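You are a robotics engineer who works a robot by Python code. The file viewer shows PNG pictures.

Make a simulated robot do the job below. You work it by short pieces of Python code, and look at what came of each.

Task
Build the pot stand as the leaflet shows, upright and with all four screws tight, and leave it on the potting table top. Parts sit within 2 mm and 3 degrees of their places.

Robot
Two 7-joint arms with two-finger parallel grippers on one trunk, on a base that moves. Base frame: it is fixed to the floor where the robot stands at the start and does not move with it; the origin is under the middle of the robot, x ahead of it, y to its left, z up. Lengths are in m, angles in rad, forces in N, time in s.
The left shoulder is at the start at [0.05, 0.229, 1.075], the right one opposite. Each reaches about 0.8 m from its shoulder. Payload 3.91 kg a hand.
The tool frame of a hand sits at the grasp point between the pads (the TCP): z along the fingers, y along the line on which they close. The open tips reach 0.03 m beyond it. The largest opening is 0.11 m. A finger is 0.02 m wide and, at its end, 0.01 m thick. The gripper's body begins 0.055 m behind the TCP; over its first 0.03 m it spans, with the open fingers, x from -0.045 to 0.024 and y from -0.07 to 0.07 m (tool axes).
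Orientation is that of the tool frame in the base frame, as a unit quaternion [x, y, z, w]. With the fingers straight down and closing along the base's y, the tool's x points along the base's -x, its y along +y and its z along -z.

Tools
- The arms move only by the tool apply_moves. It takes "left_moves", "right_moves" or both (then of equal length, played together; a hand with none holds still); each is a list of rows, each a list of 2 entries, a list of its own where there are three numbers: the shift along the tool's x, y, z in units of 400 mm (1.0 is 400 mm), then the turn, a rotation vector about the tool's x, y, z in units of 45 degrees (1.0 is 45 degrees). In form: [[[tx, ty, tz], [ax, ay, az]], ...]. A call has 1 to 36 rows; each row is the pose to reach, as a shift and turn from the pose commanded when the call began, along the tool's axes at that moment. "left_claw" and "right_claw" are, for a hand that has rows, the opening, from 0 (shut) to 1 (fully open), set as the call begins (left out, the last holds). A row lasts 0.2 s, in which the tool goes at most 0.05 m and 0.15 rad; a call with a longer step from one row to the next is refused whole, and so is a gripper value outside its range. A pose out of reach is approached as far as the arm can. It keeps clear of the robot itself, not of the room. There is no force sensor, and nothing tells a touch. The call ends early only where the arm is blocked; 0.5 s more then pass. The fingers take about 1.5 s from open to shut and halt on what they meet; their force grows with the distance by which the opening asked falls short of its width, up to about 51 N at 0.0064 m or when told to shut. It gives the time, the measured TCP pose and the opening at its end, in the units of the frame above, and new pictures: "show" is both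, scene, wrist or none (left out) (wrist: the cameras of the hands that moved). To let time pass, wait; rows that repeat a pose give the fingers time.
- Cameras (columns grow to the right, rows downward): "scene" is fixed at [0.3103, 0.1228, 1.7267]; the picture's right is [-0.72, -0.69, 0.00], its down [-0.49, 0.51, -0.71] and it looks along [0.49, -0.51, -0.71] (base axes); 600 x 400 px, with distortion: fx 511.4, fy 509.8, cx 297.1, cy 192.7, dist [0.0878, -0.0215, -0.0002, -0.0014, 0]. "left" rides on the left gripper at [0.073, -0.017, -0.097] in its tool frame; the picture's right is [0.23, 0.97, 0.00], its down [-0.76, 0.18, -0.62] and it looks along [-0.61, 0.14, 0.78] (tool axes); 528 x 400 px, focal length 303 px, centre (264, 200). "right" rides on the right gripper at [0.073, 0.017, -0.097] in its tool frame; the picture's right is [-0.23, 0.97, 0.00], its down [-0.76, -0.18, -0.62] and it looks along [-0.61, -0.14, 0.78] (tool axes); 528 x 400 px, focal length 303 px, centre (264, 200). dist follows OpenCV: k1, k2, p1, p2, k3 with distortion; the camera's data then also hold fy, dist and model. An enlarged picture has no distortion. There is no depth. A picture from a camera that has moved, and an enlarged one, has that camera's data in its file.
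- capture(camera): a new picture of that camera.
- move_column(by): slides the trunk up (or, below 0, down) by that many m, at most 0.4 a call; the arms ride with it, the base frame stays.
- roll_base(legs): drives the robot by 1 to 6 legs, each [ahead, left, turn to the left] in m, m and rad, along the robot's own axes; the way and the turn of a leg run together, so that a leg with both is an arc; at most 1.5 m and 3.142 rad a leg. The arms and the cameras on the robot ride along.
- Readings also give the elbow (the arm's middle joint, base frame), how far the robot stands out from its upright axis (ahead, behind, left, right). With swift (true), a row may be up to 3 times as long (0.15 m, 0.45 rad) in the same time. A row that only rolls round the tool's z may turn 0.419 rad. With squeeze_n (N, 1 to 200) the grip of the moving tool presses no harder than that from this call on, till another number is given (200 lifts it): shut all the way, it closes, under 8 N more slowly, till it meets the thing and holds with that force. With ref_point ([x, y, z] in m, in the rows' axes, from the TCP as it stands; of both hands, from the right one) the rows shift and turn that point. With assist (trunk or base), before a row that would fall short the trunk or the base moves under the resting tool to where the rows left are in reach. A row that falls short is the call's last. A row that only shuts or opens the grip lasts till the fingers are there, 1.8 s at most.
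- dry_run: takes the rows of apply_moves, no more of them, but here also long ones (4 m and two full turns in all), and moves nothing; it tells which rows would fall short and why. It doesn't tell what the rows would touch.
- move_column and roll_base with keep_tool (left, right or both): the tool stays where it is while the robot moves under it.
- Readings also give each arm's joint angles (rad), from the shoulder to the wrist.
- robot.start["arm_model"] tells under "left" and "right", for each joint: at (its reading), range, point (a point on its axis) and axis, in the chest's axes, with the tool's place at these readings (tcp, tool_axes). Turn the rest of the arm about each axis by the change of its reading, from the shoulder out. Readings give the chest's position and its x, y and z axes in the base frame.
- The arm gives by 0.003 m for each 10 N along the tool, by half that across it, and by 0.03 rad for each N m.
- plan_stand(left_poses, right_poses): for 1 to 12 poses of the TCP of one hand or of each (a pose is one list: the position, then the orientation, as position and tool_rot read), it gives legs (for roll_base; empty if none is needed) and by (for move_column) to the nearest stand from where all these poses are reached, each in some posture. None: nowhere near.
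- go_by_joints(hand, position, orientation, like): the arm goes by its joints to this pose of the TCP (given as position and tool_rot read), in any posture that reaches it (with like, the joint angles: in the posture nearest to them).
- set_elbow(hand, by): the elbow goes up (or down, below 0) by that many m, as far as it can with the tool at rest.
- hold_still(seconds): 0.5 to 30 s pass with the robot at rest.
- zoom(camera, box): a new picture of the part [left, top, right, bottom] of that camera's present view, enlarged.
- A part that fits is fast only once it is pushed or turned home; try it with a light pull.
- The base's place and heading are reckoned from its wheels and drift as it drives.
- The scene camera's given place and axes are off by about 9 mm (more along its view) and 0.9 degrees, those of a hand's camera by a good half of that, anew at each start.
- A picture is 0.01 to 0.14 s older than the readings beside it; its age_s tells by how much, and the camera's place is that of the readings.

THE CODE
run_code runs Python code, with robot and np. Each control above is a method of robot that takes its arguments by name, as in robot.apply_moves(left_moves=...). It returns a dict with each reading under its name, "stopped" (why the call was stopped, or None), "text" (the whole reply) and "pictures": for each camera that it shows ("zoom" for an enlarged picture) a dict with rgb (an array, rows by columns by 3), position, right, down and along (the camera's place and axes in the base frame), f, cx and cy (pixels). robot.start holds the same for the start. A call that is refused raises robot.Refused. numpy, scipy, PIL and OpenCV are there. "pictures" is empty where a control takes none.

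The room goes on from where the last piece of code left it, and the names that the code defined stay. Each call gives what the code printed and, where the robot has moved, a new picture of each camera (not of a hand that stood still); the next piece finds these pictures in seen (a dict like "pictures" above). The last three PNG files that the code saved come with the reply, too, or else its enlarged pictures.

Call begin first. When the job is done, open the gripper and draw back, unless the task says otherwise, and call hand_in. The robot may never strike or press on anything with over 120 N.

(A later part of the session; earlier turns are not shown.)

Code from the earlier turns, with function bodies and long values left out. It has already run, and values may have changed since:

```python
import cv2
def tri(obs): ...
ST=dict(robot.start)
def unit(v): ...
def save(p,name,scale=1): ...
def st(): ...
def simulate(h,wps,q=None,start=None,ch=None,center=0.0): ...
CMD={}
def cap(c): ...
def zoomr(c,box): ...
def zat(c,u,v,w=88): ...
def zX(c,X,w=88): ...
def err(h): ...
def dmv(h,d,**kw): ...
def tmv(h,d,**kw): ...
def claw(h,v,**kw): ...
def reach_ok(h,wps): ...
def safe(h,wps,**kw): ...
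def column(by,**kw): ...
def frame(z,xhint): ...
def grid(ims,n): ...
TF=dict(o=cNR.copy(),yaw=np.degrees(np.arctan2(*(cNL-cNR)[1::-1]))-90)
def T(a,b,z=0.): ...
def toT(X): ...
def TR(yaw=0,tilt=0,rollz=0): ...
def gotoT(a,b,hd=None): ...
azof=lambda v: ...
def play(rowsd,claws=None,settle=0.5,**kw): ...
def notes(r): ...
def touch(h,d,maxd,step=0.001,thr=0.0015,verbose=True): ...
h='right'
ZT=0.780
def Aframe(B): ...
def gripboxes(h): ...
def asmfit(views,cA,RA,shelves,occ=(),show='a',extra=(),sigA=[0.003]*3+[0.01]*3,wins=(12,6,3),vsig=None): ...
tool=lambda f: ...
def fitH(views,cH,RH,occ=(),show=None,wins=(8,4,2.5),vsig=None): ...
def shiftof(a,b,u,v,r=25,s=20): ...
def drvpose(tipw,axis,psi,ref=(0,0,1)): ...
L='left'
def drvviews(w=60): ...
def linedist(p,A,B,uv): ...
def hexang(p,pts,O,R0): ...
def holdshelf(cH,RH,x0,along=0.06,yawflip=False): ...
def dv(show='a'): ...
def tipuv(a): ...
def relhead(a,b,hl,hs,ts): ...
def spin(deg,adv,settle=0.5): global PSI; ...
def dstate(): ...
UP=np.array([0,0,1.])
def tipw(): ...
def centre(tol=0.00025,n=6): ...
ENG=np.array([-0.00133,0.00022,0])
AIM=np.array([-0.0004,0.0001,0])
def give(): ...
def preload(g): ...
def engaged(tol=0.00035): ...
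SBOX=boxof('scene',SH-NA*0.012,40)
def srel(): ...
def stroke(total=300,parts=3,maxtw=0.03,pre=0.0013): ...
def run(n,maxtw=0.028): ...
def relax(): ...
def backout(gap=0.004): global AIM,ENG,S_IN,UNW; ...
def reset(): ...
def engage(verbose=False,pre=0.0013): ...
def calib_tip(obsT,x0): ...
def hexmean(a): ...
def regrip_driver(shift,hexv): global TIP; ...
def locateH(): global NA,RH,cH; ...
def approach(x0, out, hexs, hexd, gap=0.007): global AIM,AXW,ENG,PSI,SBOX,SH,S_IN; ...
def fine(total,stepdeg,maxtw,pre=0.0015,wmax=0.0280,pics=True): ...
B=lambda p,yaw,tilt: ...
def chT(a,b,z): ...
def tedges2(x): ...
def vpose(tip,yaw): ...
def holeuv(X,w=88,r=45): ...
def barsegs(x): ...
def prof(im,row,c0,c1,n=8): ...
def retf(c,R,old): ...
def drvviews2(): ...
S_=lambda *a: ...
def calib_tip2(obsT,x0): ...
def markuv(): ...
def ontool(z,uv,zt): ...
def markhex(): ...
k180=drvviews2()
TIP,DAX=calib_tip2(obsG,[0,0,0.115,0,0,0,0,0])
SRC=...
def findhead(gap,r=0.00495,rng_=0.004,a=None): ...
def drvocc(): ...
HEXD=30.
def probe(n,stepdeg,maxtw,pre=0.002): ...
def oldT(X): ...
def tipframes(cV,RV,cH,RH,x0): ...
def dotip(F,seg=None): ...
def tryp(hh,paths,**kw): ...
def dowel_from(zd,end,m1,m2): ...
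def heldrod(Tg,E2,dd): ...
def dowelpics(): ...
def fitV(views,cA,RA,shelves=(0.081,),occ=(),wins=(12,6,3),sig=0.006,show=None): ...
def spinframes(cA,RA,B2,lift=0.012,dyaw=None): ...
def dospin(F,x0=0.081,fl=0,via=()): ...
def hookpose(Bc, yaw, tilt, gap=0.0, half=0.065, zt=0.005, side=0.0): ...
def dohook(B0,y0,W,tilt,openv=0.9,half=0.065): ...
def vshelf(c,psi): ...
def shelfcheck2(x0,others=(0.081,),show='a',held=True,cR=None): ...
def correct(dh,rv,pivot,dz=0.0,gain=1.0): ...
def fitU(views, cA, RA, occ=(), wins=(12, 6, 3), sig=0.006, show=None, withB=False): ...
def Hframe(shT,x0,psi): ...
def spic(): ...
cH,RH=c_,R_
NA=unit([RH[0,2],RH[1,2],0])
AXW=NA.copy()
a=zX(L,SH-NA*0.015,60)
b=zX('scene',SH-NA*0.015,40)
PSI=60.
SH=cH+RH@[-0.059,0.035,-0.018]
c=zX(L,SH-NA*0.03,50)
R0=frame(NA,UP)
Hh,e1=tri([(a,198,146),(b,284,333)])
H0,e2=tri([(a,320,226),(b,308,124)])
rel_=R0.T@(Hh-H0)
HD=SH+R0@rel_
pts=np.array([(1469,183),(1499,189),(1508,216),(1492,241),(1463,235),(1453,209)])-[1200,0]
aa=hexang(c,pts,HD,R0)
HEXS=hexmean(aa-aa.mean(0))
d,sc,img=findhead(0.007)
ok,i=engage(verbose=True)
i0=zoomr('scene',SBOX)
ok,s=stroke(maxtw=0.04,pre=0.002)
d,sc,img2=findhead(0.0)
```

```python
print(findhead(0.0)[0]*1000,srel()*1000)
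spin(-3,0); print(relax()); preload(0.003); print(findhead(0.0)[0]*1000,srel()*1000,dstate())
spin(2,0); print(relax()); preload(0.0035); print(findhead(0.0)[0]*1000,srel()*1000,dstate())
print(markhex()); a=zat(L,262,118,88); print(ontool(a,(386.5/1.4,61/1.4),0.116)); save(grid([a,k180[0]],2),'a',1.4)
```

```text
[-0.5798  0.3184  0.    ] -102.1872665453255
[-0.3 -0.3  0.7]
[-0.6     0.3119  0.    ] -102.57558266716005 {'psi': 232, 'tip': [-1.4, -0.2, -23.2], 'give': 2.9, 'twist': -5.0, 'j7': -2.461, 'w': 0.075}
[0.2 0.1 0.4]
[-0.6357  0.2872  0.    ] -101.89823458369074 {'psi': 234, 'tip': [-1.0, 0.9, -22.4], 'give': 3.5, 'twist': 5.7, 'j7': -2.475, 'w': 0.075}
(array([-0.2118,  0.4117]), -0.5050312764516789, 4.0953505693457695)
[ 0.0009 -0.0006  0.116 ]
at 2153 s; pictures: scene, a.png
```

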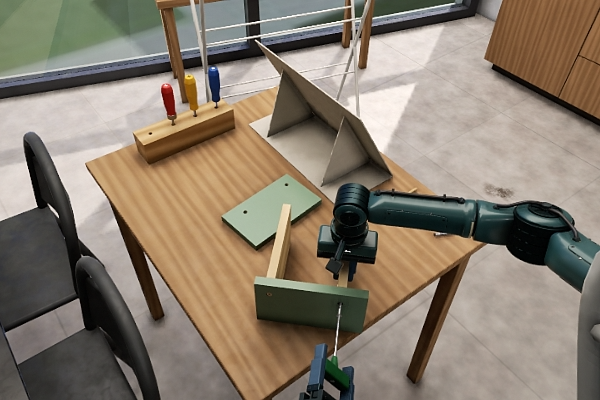

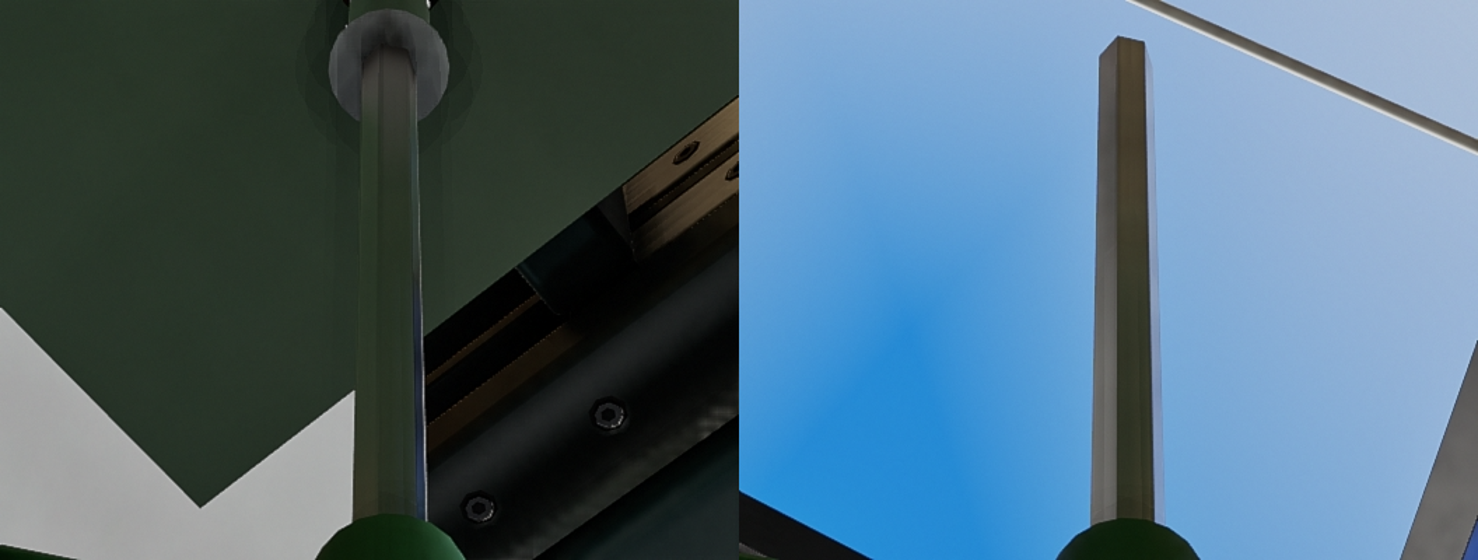

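```python
exec(SRC['backout'].replace('0.29','PARX').replace('+1.0)','+2.2)'))
PSI0=-92.
preload(0.0015); spin(1,0)
run(3,maxtw=0.05); print(dstate())
```

```text
stroke [(-101.2, 1.1, 4.9, 0.0), (-99.8, 1.0, 8.9, 0.1), (-98.6, 0.9, 9.9, 0.0)] j7 -2.449 w 0.075 sig [-0.61  0.32]
stroke [(-99.1, 1.3, 9.4, 0.1), (-98.3, 1.2, 9.9, 0.0), (-98.1, 1.8, 12.0, 0.0)] j7 -2.384 w 0.075 sig [-0.54  0.35]
stroke [(-96.3, 1.8, 12.0, 0.0), (-95.1, 0.8, 7.6, 0.1), (-94.5, 1.6, 8.9, 0.1)] j7 -2.335 w 0.075 sig [-0.5   0.36]
{'psi': 227, 'tip': [-1.6, 0.1, -16.1], 'give': 1.6, 'twist': 8.9, 'j7': -2.335, 'w': 0.075}
at 2250 s; pictures: scene, left, a.png
```

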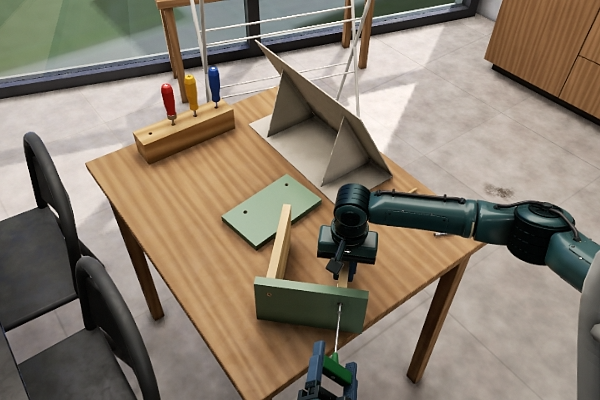

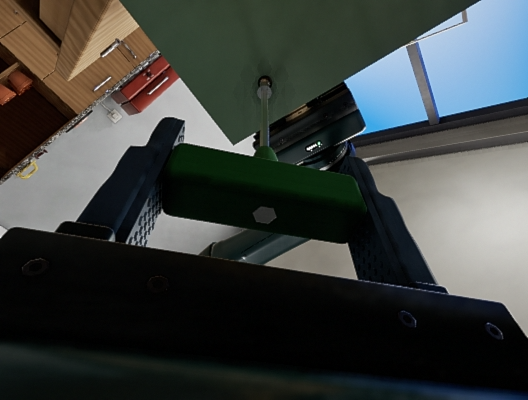

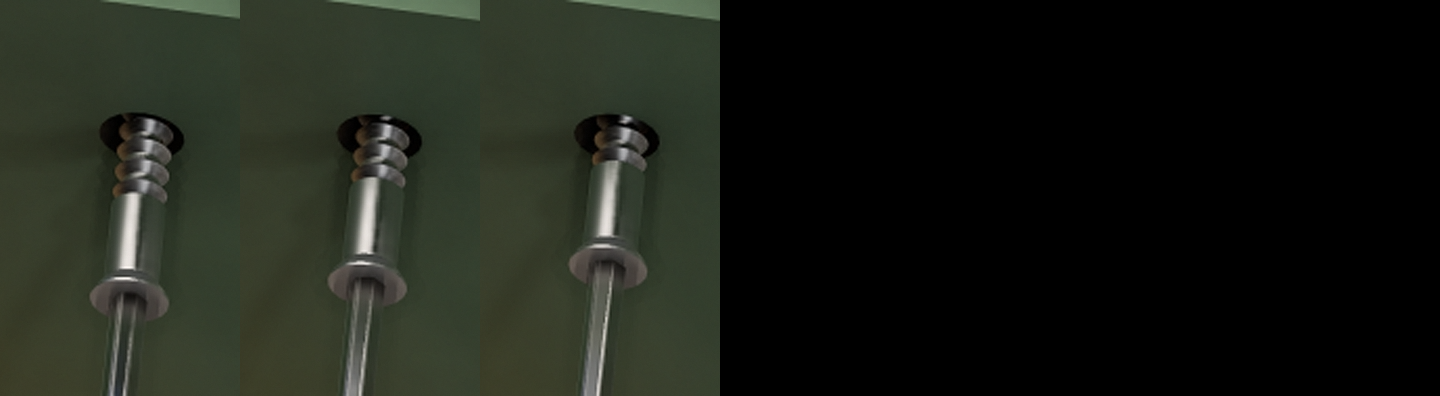

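```python
run(6,maxtw=0.06); print(dstate(),err(h))
```

```text
stroke [(-93.8, 0.7, 10.4, 0.0), (-93.0, 1.2, 7.0, 0.1), (-92.4, 1.5, 11.1, 0.0)] j7 -2.271 w 0.075 sig [-0.43  0.37]
stroke [(-91.2, 0.3, 11.6, 0.1), (-90.9, 1.7, 11.2, 0.1), (-90.1, 1.7, 15.5, 0.0)] j7 -2.21 w 0.075 sig [-0.44  0.4 ]
stroke [(-88.5, -0.1, 3.6, 0.3), (-88.3, 1.3, 2.5, 0.0), (-87.3, 1.1, 1.8, 0.1)] j7 -2.15 w 0.075 sig [-0.37  0.44]
stroke [(-86.0, 0.1, -5.4, 0.3), (-85.5, 1.3, -0.9, 0.0), (-84.5, 1.2, 0.7, 0.1)] j7 -2.117 w 0.075 sig [-0.29  0.45]
stroke [(-83.4, 0.8, 21.5, 0.0), (-82.7, 1.0, 17.8, 0.1), (-82.3, 1.8, 19.7, 0.1)] j7 -2.08 w 0.075 sig [-0.24  0.48]
stroke [(-81.4, 0.9, 25.9, 0.2), (-81.2, 2.0, 21.5, 0.0), (-79.7, 0.7, 24.0, 0.1)] j7 -1.99 w 0.075 sig [-0.22  0.51]
{'psi': 210, 'tip': [-1.1, 0.1, -1.3], 'give': 0.7, 'twist': 24.0, 'j7': -1.99, 'w': 0.075} (array([ 0.3067, -0.5049, -1.9304]), array([ 3.8324, -6.0763, -2.8332]))
at 2439 s; pictures: scene, left, a.png
```

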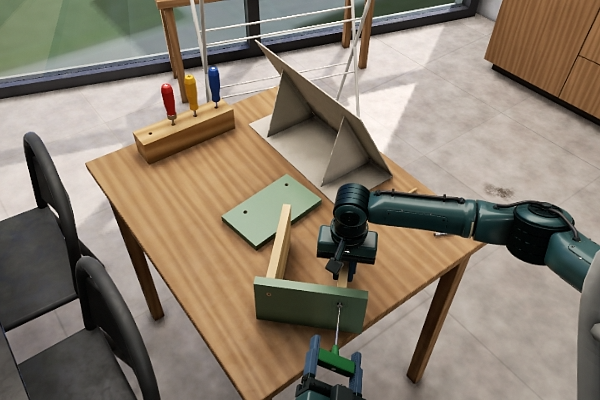

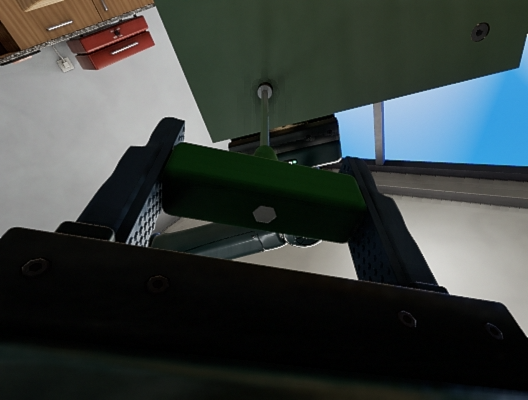

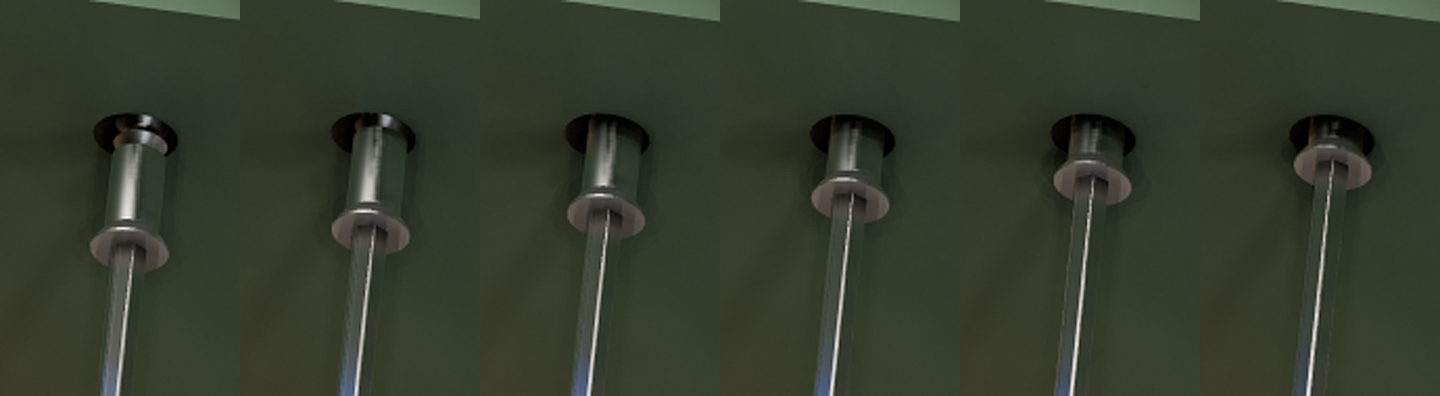

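```python
reset(); a=zat(L,262,118,88); print(markhex(),PSI); save(grid([cv2.convertScaleAbs(a['rgb'],alpha=2),k180[0]['rgb']],2),'a',1.4)
```

```text
(array([-11.171 ,   0.3999]), -6.574944545437645, 5.9319694815559725) -93.5790874910129
at 2451 s; pictures: scene, left, a.png
```

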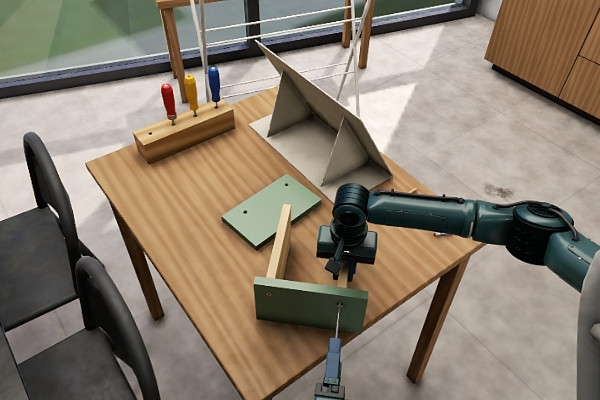

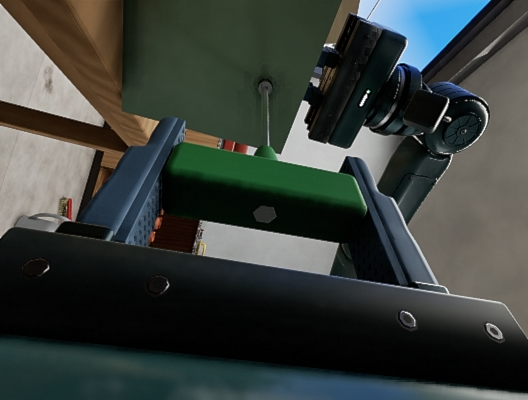

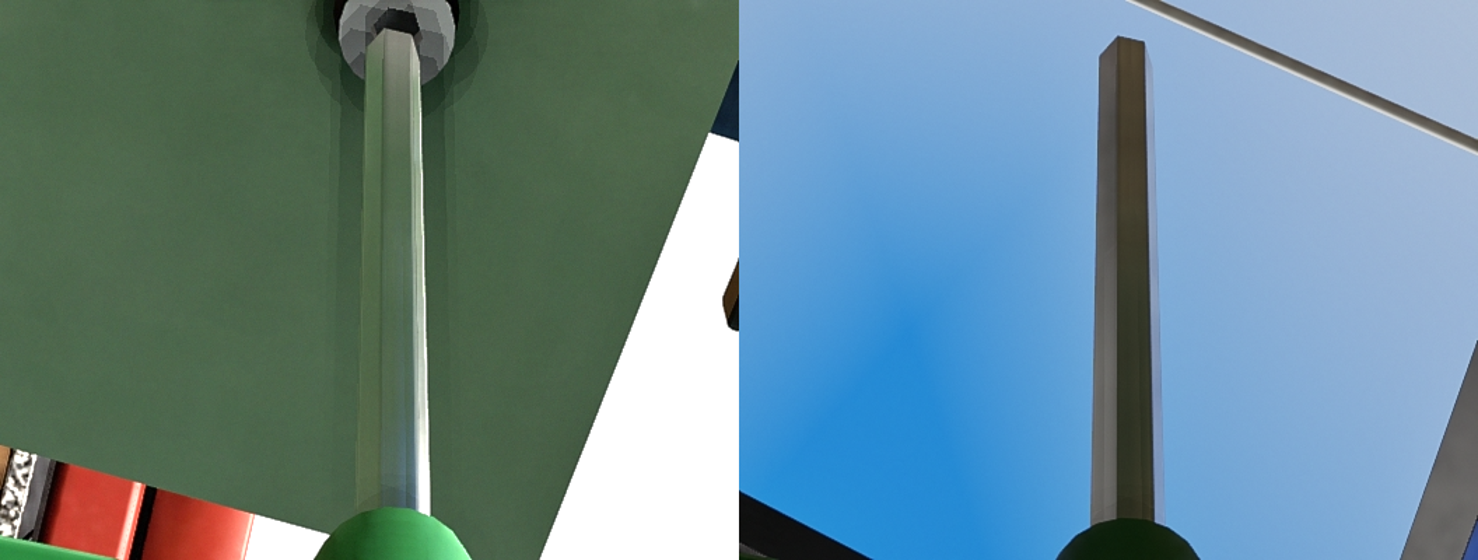

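```python
def retip(a,uv14):
    global TIP,ENG,AIM
    t=ontool(a,np.array(uv14)/1.4,TIP[2]); d=t-TIP; TIP=t; ENG=ENG-d; AIM=AIM-d; print('tip moved',d*1000,TIP)
retip(a,(393.5,54))
ok,i=engage(verbose=True)
if ok: ok,s=stroke(maxtw=0.06); print(s)
save(zoomr('scene',SBOX),'a')
```

```text
tip moved [0.7064 0.4348 0.    ] [ 0.0017 -0.0001  0.1159]
   [(6.3, [-0.6, 0.5]), (4.5, [-0.1, 0.8]), (3.3, [-0.3, 0.0]), (2.2, [0.4, -0.4]), (-0.2, [0.2, -0.2]), (-1.4, [-0.4, 0.0]), (-1.8, [-0.7, 0.1])] depth 3.2
stroke [(-77.8, 0.3, 13.4, 0.0), (-77.3, 1.5, 2.7, 0.0), (-76.5, 1.5, 10.1, 0.1)] j7 -1.929 w 0.075 sig [-0.93  0.07]
{'psi': 206, 'tip': [-0.6, -0.0, 1.3], 'give': 1.5, 'twist': 10.1, 'j7': -1.929, 'w': 0.075}
at 2471 s; pictures: scene, left, a.png
```

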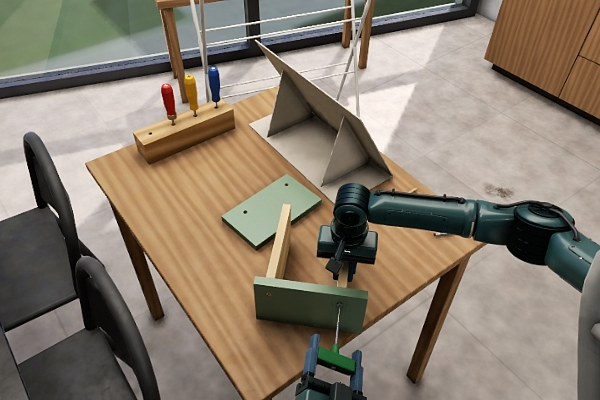

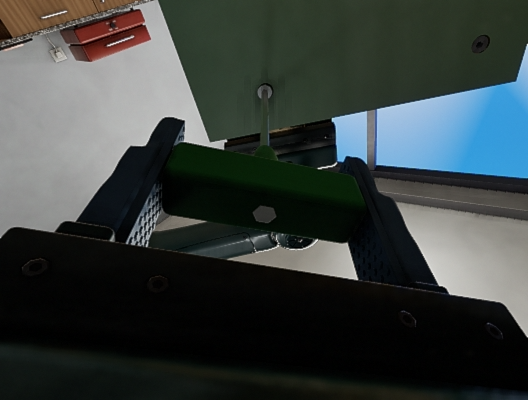

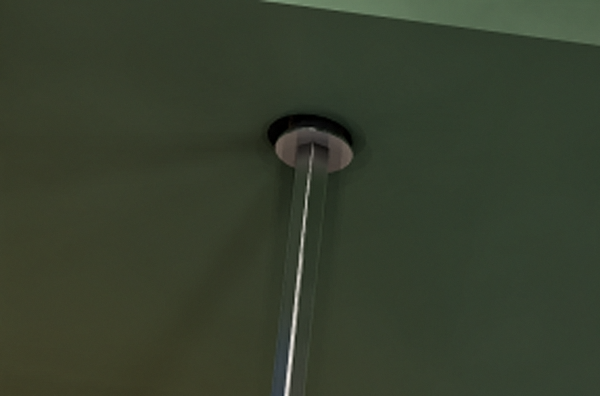

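```python
backout(0.004); print('free',dstate(),err(L)); back=60*np.floor((PSI-PSI0+8)/60)
for k in range(3): spin(-back/3,0); print(dstate(),np.round(ST['left_joint angles'],2))
spin(10,0); print(dstate()); spin(-10,0); print(dstate())
```

```text
free {'psi': 204, 'tip': [0.1, -0.7, -8.3], 'give': -0.1, 'twist': 0.2, 'j7': -1.937, 'w': 0.075} (array([-0.1836, -0.3036, -3.0917]), array([-0.6954, -0.2669, -1.8643]))
{'psi': 104, 'tip': [0.4, -1.1, -9.9], 'give': 1.4, 'twist': -1.8, 'j7': -0.209, 'w': 0.075} [-0.08  0.27 -0.59  1.79  1.73 -0.18 -0.21]
{'psi': 4, 'tip': [0.6, -0.5, -8.4], 'give': 0.0, 'twist': -1.2, 'j7': 0.946, 'w': 0.075} [ 0.01  0.38 -0.73  1.79  2.42 -0.05  0.95]
{'psi': -96, 'tip': [0.7, -0.2, -8.2], 'give': -0.2, 'twist': -5.5, 'j7': 2.555, 'w': 0.075} [ 0.01  0.37 -0.72  1.78  2.55 -0.06  2.56]
{'psi': -86, 'tip': [-0.4, -0.6, -9.0], 'give': 0.6, 'twist': 0.2, 'j7': 2.466, 'w': 0.075}
{'psi': -96, 'tip': [-0.0, -0.9, -8.5], 'give': 0.1, 'twist': -1.3, 'j7': 2.559, 'w': 0.075}
at 2487 s; pictures: scene, left, 6385_zoom.png
```

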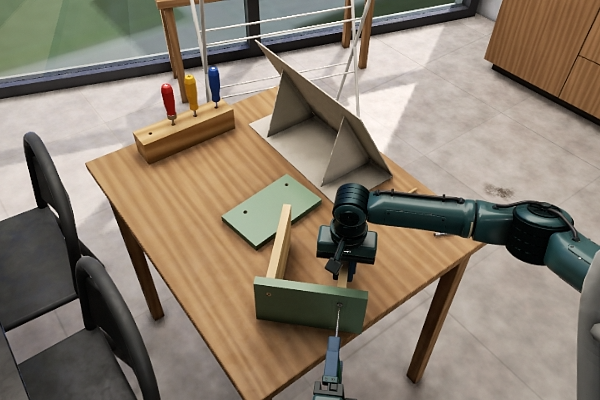

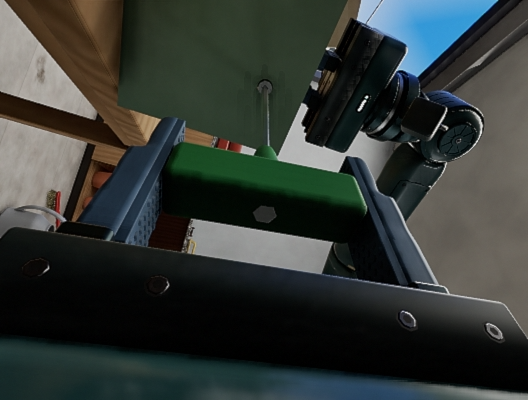

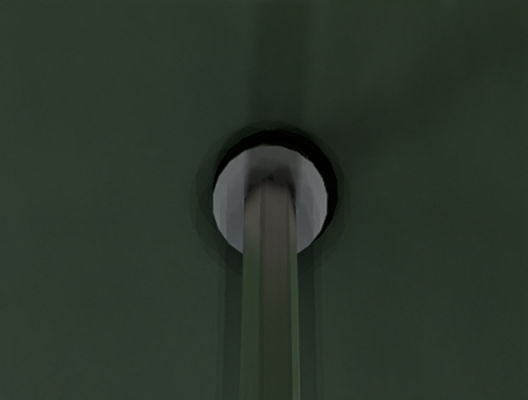

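```python
ok,i=engage(verbose=True)
if not ok: raise RuntimeError('not engaged')
ok,s=stroke(total=130,parts=2,maxtw=0.06,pre=0.0018); print(s)
dmv(h,[0,0,-0.004]); relax()
s=probe(18,10,52)
save(grid([zoomr('scene',SBOX),cv2.convertScaleAbs(findhead(0.0)[2],alpha=2)],2),'a')
```

```text
[(6.0, [-0.2, 0.3]), (5.0, [-0.4, 0.4]), (3.2, [0.1, -0.3]), (2.4, [-0.2, -0.2]), (0.6, [0.8, 0.0]), (-1.1, [-0.3, 0.1]), (-1.9, [-0.7, 0.2])] depth 3.4
stroke [(-76.5, 1.4, 27.8, 0.1), (-75.6, 1.3, 28.8, 0.0)] j7 1.056 w 0.075 sig [-0.92  0.18]
{'psi': 34, 'tip': [-0.6, -0.7, 2.8], 'give': 1.3, 'twist': 28.8, 'j7': 1.056, 'w': 0.075}
angle,twist,give,w,holder
(42.2, 25.9, 1.6, 0.075, 10.3)
(51.8, 32.0, 2.0, 0.075, 9.9)
(62.0, 29.2, 2.5, 0.075, 8.7)
(71.7, 33.6, 1.8, 0.075, 9.7)
(82.0, 28.6, 1.9, 0.075, 7.9)
(92.1, 26.2, 1.6, 0.075, 7.8)
(102.0, 29.1, 2.1, 0.075, 8.1)
(112.0, 28.0, 1.7, 0.075, 8.2)
(122.1, 27.4, 1.5, 0.075, 7.8)
(132.3, 24.0, 2.1, 0.075, 7.8)
(142.0, 29.0, 1.5, 0.075, 8.0)
(152.3, 23.8, 1.7, 0.075, 7.8)
(161.4, 38.8, 2.0, 0.075, 7.8)
(170.7, 50.8, 2.4, 0.075, 8.3)
(179.8, 67.1, 2.1, 0.075, 14.4)
at 2527 s; pictures: scene, left, a.png
```

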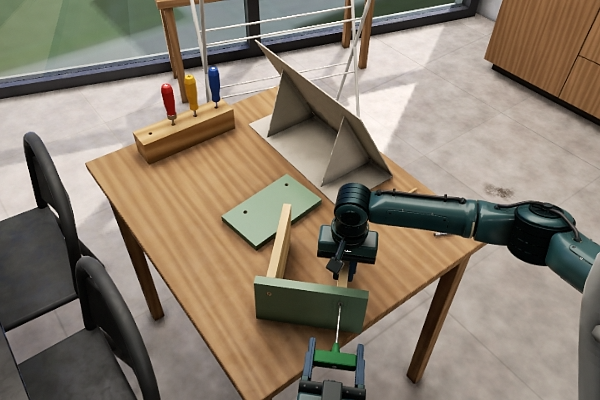

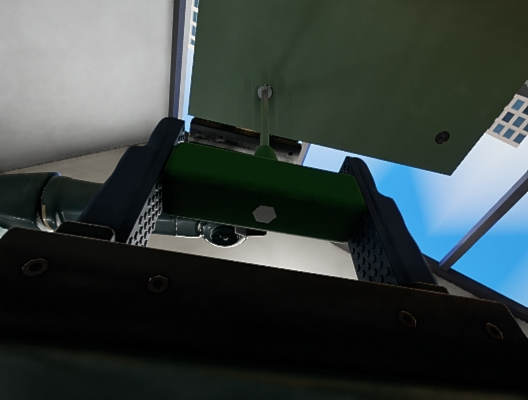

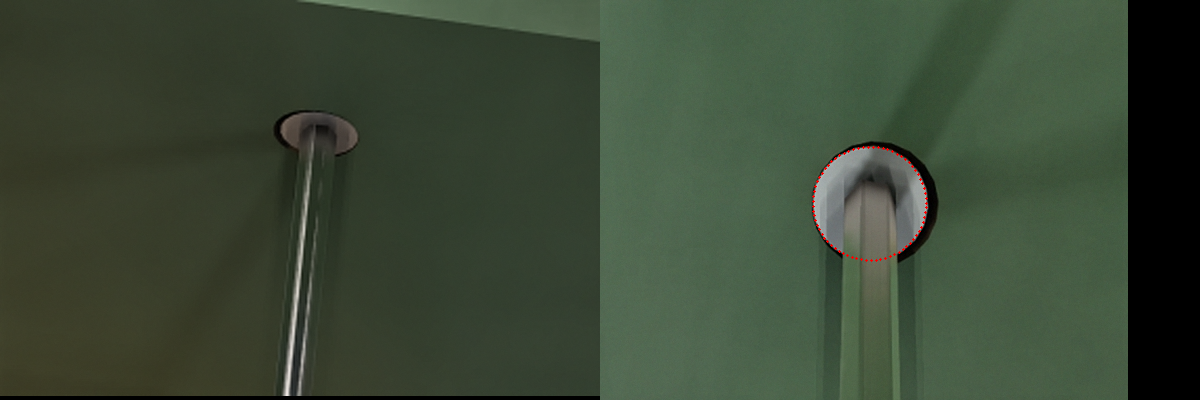

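```python
dmv(h,[0,0,-0.002]); print(relax())
s=probe(8,3,88); print(relax()); s=probe(10,1.5,101); print(err(h),err(L))
save(grid([zoomr('scene',SBOX),cv2.convertScaleAbs(findhead(0.0)[2],alpha=2)],2),'a')
```

```text
[-0.3 -0.2  0.9]
angle,twist,give,w,holder
(182.6, 71.1, 2.4, 0.075, 15.2)
(185.1, 79.4, 2.8, 0.075, 16.9)
(187.9, 82.9, 2.6, 0.075, 19.4)
(190.5, 89.4, 1.8, 0.075, 19.8)
[-0.7 -0.5 -0.2]
angle,twist,give,w,holder
(192.0, 89.5, 2.1, 0.075, 23.7)
(193.4, 91.7, 1.9, 0.075, 25.8)
(194.5, 97.7, 1.9, 0.075, 26.7)
(196.0, 98.4, 1.7, 0.075, 26.3)
(197.1, 105.5, 2.3, 0.075, 28.7)
(array([-0.4903, -1.1197,  5.8831]), array([ 21.1208, -20.0188,   4.11  ])) (array([-1.5432,  1.7317,  0.0207]), array([-75.6615,  74.9341,   0.8784]))
at 2542 s; pictures: scene, left, a.png
```

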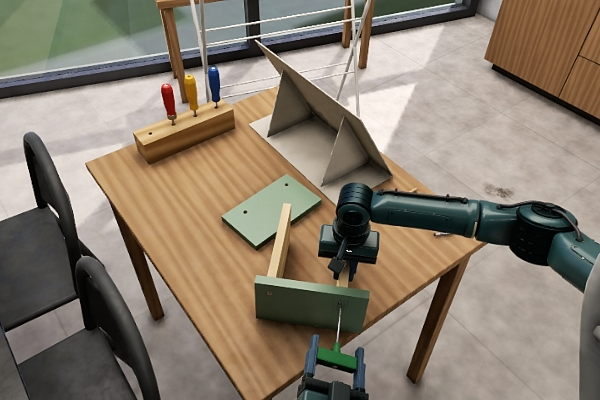

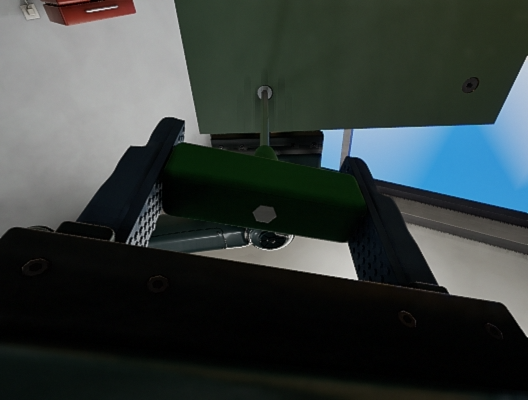

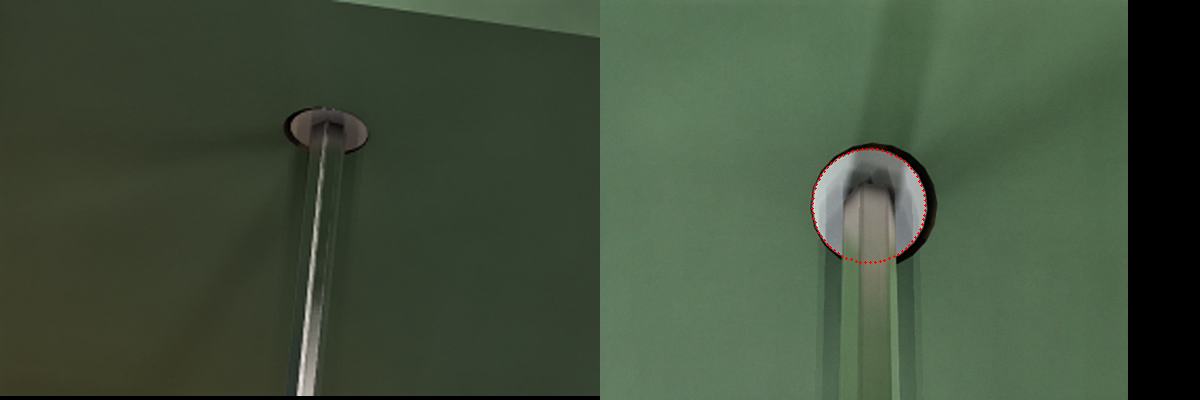

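```python
spin(-10,0); print(dstate()); dmv(h,[0,0,0.006]); print(relax(),dstate(),err(h))
dmv(L,-AXW*0.012,step=0.003); dmv(L,-AXW*0.025,step=0.01)
a=zX(L,SH,66); claw(h,0.5); dmv(h,[0,0,0.09],step=0.02)
locateH(); print(toT(cH),azof(NA)-TF['yaw'])
vs=[cap(L),cap(h),zX('scene',cH+NA*0.08,220),zX(L,cH,200)]
c2,R2,O,V=asmfit(vs,cH,RH,[0.081,-0.059],occ=gripboxes(h)+drvocc(),wins=(8,4,2.5),show='b')
save(grid([cv2.convertScaleAbs(a['rgb'],alpha=2),zX('scene',SH,60)],2),'a')
```

```text
{'psi': 193, 'tip': [0.2, 0.1, 3.8], 'give': 2.1, 'twist': -12.6, 'j7': -1.752, 'w': 0.075}
[ 0.6  0.4 -0.9] {'psi': 193, 'tip': [-0.8, -1.1, 4.2], 'give': 1.8, 'twist': -11.9, 'j7': -1.775, 'w': 0.075} (array([ 1.116 , -0.7109, -1.1453]), array([ 3.0989, -6.4151,  2.7649]))
joint n 128 med 0.25 inl 0.84
A moved [-3.2582 -4.6157 -0.4906] [-0.0001  0.0019  0.3298]
[0.0771 0.4844 0.0646] -44.06446783324148
joint n 944 med 0.16 inl 0.92
hole offset (A axes, mm) [ 0.6228  0.1562 -0.0351] rot deg [0.6045 0.2607 0.9146]
hole offset (A axes, mm) [-0.9016  0.6491 -0.3164] rot deg [ 0.5147  0.4484 -0.0303]
at 2552 s; pictures: scene, right, left, b.png, a.png
```

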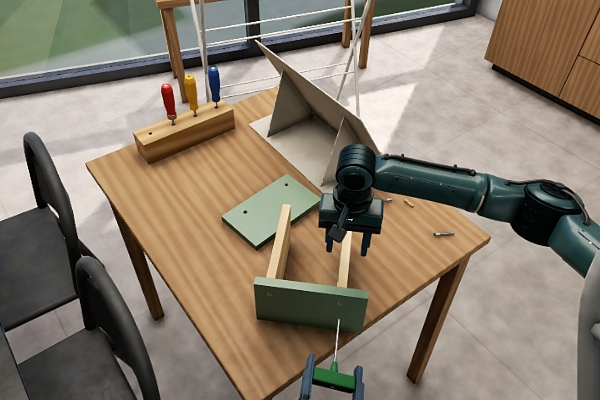

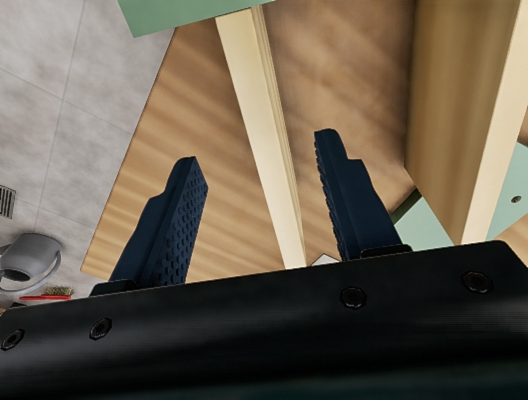

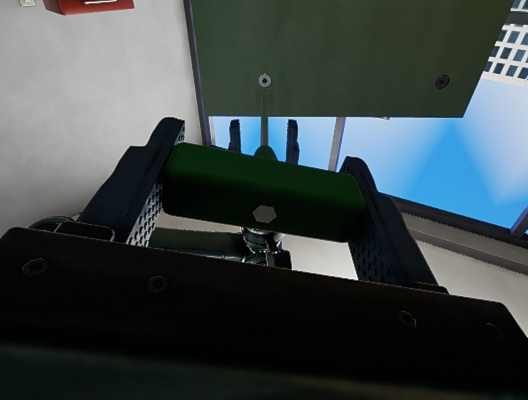

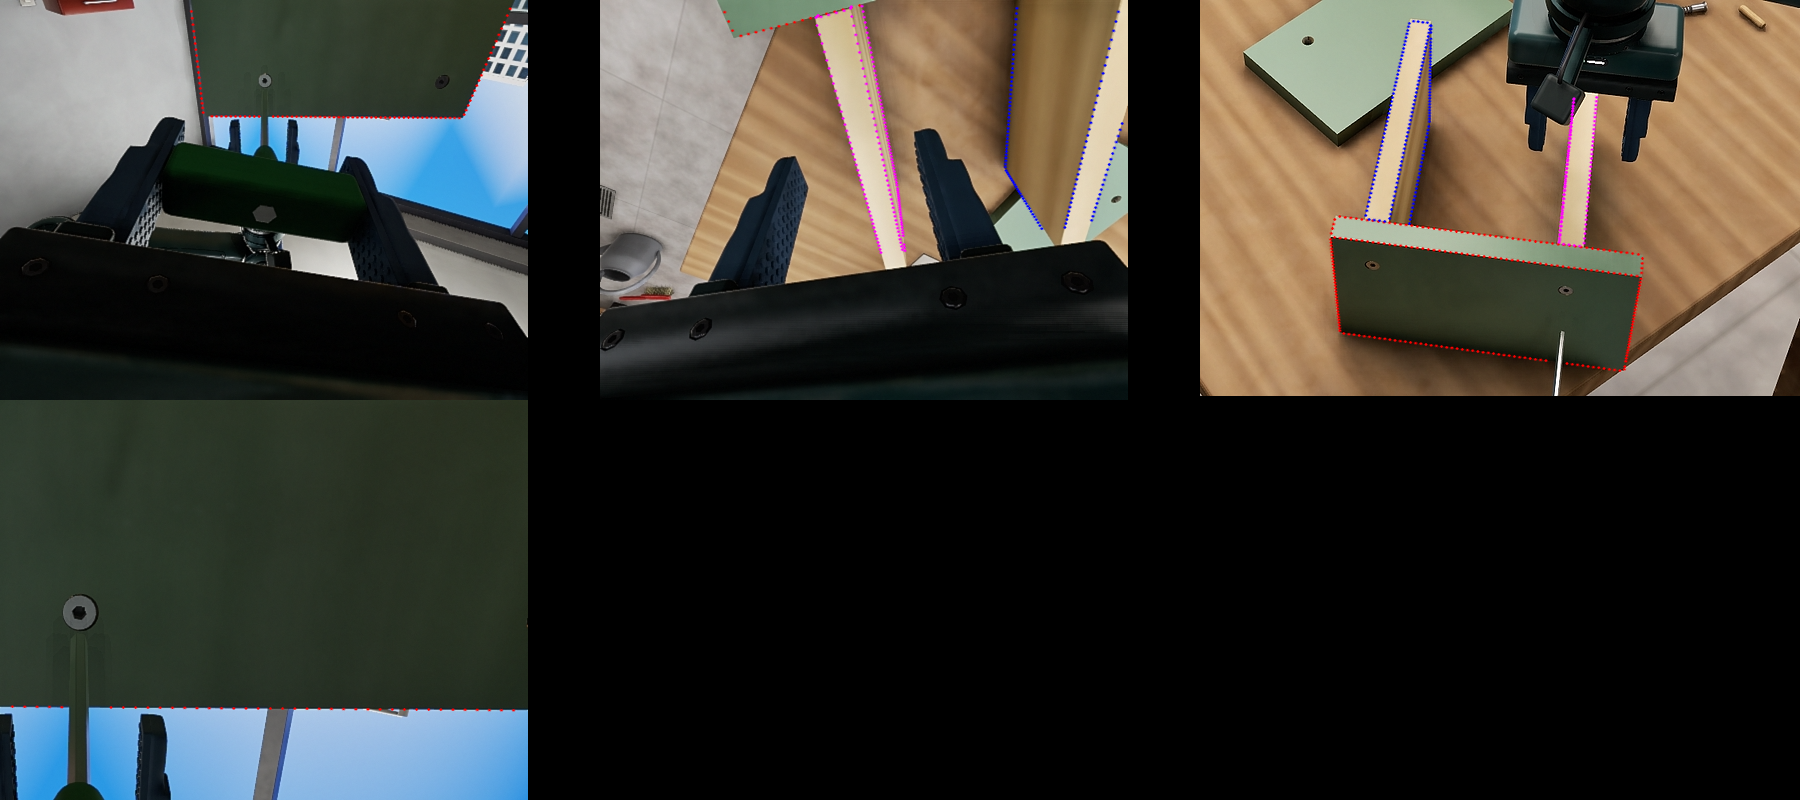

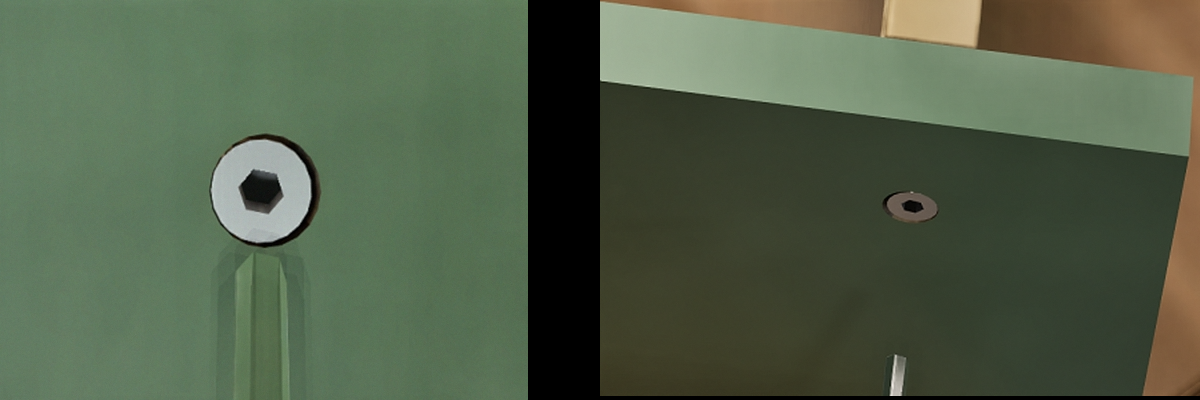

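```python
cH=c2.copy(); RH=R2.copy(); NA=unit([RH[0,2],RH[1,2],0]); print(toT(cH),azof(NA)-TF['yaw'])
w=[(CMD[L][0]-NA*0.02+[0,0,0.07],None),B([0.42,0.20,1.0],-45,85),B([0.42,0.28,1.10],-40,60),B([0.38,0.36,1.17],-30,35)]
print(reach_ok(L,w)); safe(L,w)
dmv(h,[0,0,0.04]); gotoT(-0.44,0.68); column(-0.02)
safe(h,[(T(0.06,0.43,0.27),TR(-30,0))],claw=1.0); v1=cap(h)
cH,RH=fitH([v1],cH,RH,occ=gripboxes(h),wins=(12,6,3)); NA=unit([RH[0,2],RH[1,2],0])
cV,RV=Aframe([0.13,0.44,80]); RHf=frame(NA,RH[:,0]*[1,1,0]); cHf=np.array([cH[0],cH[1],ZT+0.065])
F=tipframes(cV,RV,cHf,RHf,0.081)[::-1]; pg,Rg=tool(F[0])
via=[(T(0.12,0.46,0.25),TR(-45,0,-90))]
w=via+[(pg+[0,0,0.09],Rg)]+[tool(f) for f in F[::4]]+[tool(F[-1])]
print(reach_ok(h,w),simulate(h,w))
```

```text
[0.0797 0.4881 0.0637] -44.911923112350436
(True, 'every row is in reach')
joint n 216 med 0.38 inl 0.67
A moved [2.3642 0.0352 0.4226] [0.0591 0.0447 0.8498]
(True, 'every row is in reach') (array([ 1.0573,  0.5351, -1.9628,  1.6752, -0.5808, -1.593 , -1.0272]), np.float64(1.252844988418091e-07), np.float64(0.1889000706630226))
at 2563 s; pictures: scene, right, left
```

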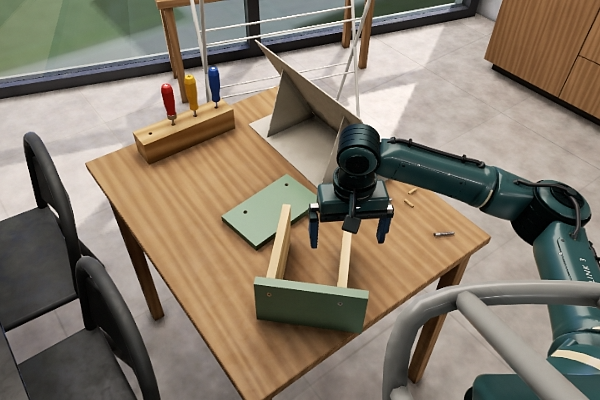

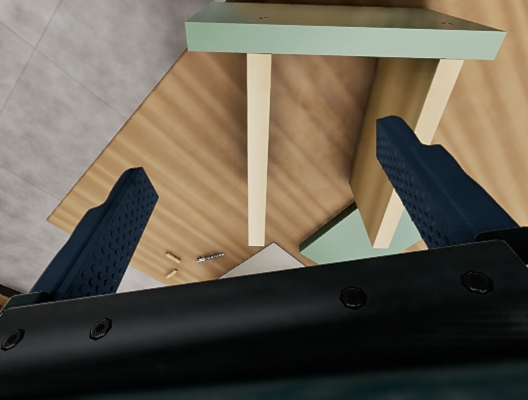

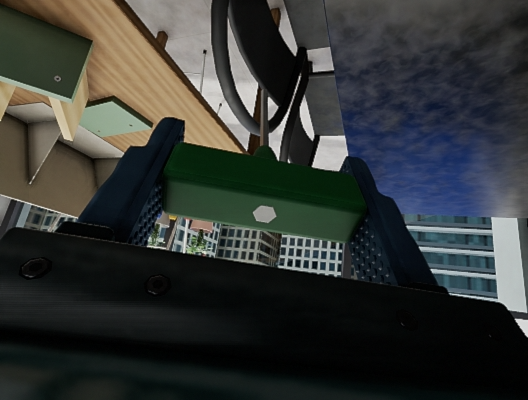

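```python
cHf,RHf=fitU([v1],cHf,RHf,occ=gripboxes(h),wins=(6,3))
F=tipframes(cV,RV,cHf,RHf,0.081)[::-1]
safe(h,via,claw=0.4); rows=dotip(F)
play({h:rows[:6]}); print(err(h)); play({h:rows[6:26]}); print(err(h))
```

```text
fitU n 411 med 0.25 inl 0.87 moved [-0.8  0.4  0. ] -0.11 dz -0.6 at [0.0811 0.4887 0.065 ]
width 0.0178 (array([-1.0481, -1.1292,  0.5735]), array([ 6.0119, -4.3494, -0.2588]))
(array([ 0.3779, -0.4822,  0.4389]), array([13.6367,  1.6069,  0.5028]))
(array([-1.2929,  0.731 ,  0.495 ]), array([ 9.2712, 12.6077, -5.7291]))
at 2583 s; pictures: scene, right
```

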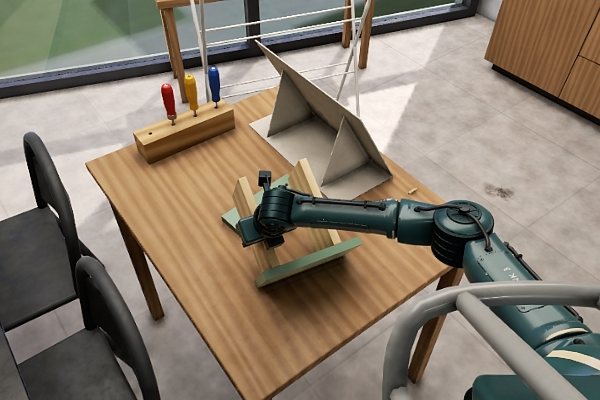

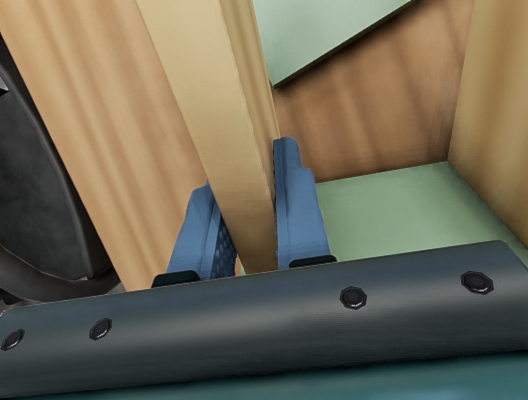

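```python
play({h:rows[26:-2]}); print(err(h)); play({h:rows[-2:]}); print(err(h))
claw(h,0.22); claw(h,0.45); tmv(h,[0,0,-0.09],step=0.015)
cA,RA=cV,RV; p0=CMD[h][0]
tryp(h,[[(p0+[0,0,0.04],TR(-10,82,180)),(T(0.0,0.52,0.2),TR(-5,62,180)),(T(0.0,0.48,0.30),TR(-10,35,s*110)),(T(0.05,0.50,0.32),TR(-10,10,s*40)),(T(0.09,0.50,0.32),TR(-10,0,0))] for s in(-1,1)])
column(0.05,keep_tool='right'); gotoT(-0.40,0.68)
safe(h,[(T(0.10,0.50,0.31),TR(-10,0))]); cA,RA=fitU([cap(h)],cA,RA,occ=gripboxes(h)); st()
```

```text
(array([0.7303, 0.0602, 0.7143]), array([ -8.0691, -13.5754,  -5.0586]))
(array([0.3721, 0.1976, 0.6096]), array([-4.4163, -7.3366, -0.5877]))
path 0
fitU n 511 med 0.35 inl 0.8 moved [0.7 0.4 0. ] -0.3 dz -0.9 at [0.1306 0.4405 0.018 ]
left [0.6236 0.2877 1.1988] [ 0.305  0.903 -0.096  0.286] 0.075 [-0.038  1.403  0.623  2.161  1.73  -1.534  0.054] [0.3344, 0.5014, 1.1883]
right [ 0.6796 -0.2703  1.0915] [0.158 0.987 0.002 0.   ] 0.0497 [ 1.581  0.682 -1.421  1.588  1.583 -1.726  1.101] [0.4539, -0.465, 1.2334]
base [0.202, -0.022, -0.131] chest [0.2041, -0.0228, 1.2286] out [0.549, 0.295, 0.602, 0.475] t 2606.1
at 2606 s; pictures: scene, right, left
```

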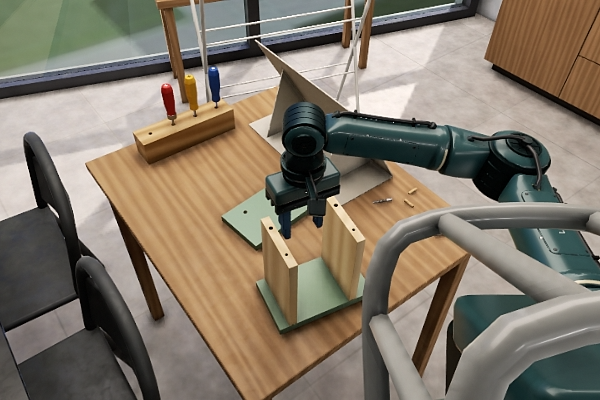

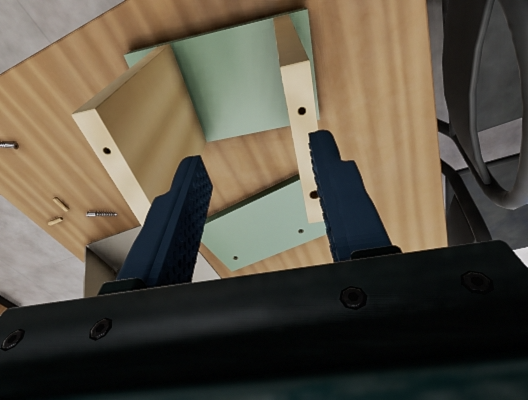

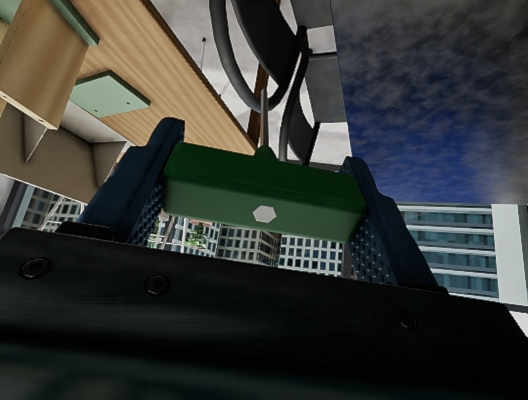

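```python
F=spinframes(cA,RA,[0.14,0.572,-20],lift=0.021)
try: rows=dospin(F)
except RuntimeError as e:
    print(e); rows=dospin(F,fl=180,via=[(T(0.12,0.5,0.31),TR(80))])
play({h:rows[:3]}); print(err(h)); play({h:rows[3:-3]}); print(err(h)); play({h:rows[-3:]}); print(err(h))
e,ok=touch(h,[0,0,-1],0.004,thr=0.0008)
claw(h,0.22); claw(h,0.45); dmv(h,[0,0,0.09],step=0.02)
cA,RA=F[-1]; cA,RA=fitU([cap(h)],cA,RA,occ=gripboxes(h)); st()
```

```text
width 0.0177 (array([ 0.6314, -0.1286,  0.6545]), array([ 3.429 , -0.9112,  2.9735]))
(array([ 0.0629,  1.5859, -0.3484]), array([2.0579, 2.7541, 0.5214]))
(array([ 0.252 , -0.3   ,  0.6719]), array([ 0.6676,  5.8292, -1.7505]))
(array([0.4301, 0.2288, 1.1491]), array([ 2.3958,  1.3536, -3.3909]))
touch [0.8] at [ 0.8011 -0.2437  0.9788]
fitU n 451 med 0.34 inl 0.89 moved [0.4 3.3 0. ] -0.05 dz -0.3 at [0.1399 0.5753 0.018 ]
left [0.6236 0.288  1.2   ] [ 0.305  0.903 -0.096  0.286] 0.075 [ 0.     1.513  0.634  2.103  1.827 -1.529  0.063] [0.3386, 0.5071, 1.1892]
right [ 0.7994 -0.2428  1.0679] [0.858 0.513 0.    0.001] 0.0497 [ 1.682  0.25  -1.573  0.803  1.63  -1.663  2.494] [0.5197, -0.3522, 1.2285]
base [0.202, -0.022, -0.131] chest [0.2041, -0.0205, 1.1953] out [0.684, 0.295, 0.601, 0.347] t 2629.6
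at 2630 s; pictures: scene, right
```

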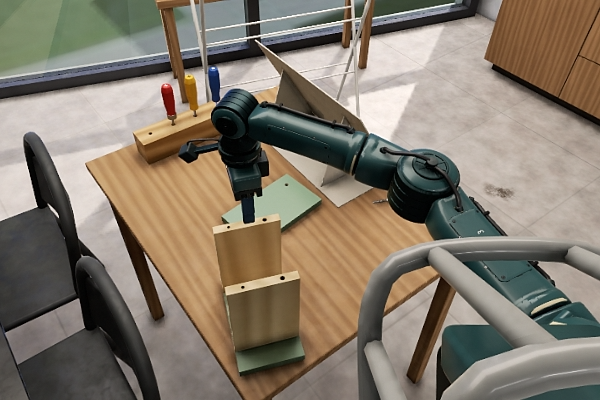

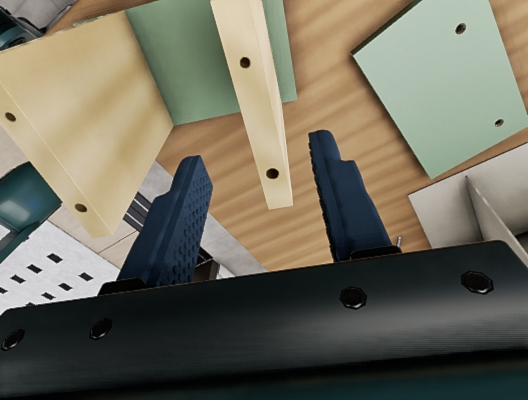

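```python
safe(h,[(T(0.15,0.42,0.31),TR(-50)),(T(0.10,0.36,0.30),TR(0))]); gotoT(-0.37,0.45)
safe(h,[(T(0.16,0.09,0.2),TR(0,5)),(T(0.185,0.065,0.085),TR(0,8))],claw=0.6)
vd=cap(h); zd=zX(h,T(0.2,0.065,0.004),170); save(grid([vd,zd],2),'a',1.5); st()
```

```text
left [0.6277 0.0632 1.199 ] [ 0.301  0.905 -0.094  0.286] 0.075 [-0.003  1.496  0.632  2.112  1.813 -1.529  0.063] [0.3372, 0.2793, 1.1899]
right [ 0.7019 -0.715   0.8644] [ 0.07   0.995 -0.005  0.069] 0.0656 [ 1.257  0.963 -1.555  1.257  1.422 -1.155  0.346] [0.3899, -0.7457, 1.1411]
base [0.215, -0.2536, -0.115] chest [0.2109, -0.2493, 1.2006] out [0.577, 0.295, 0.601, 0.531] t 2639.2
at 2639 s; pictures: scene, right, left, a.png
```

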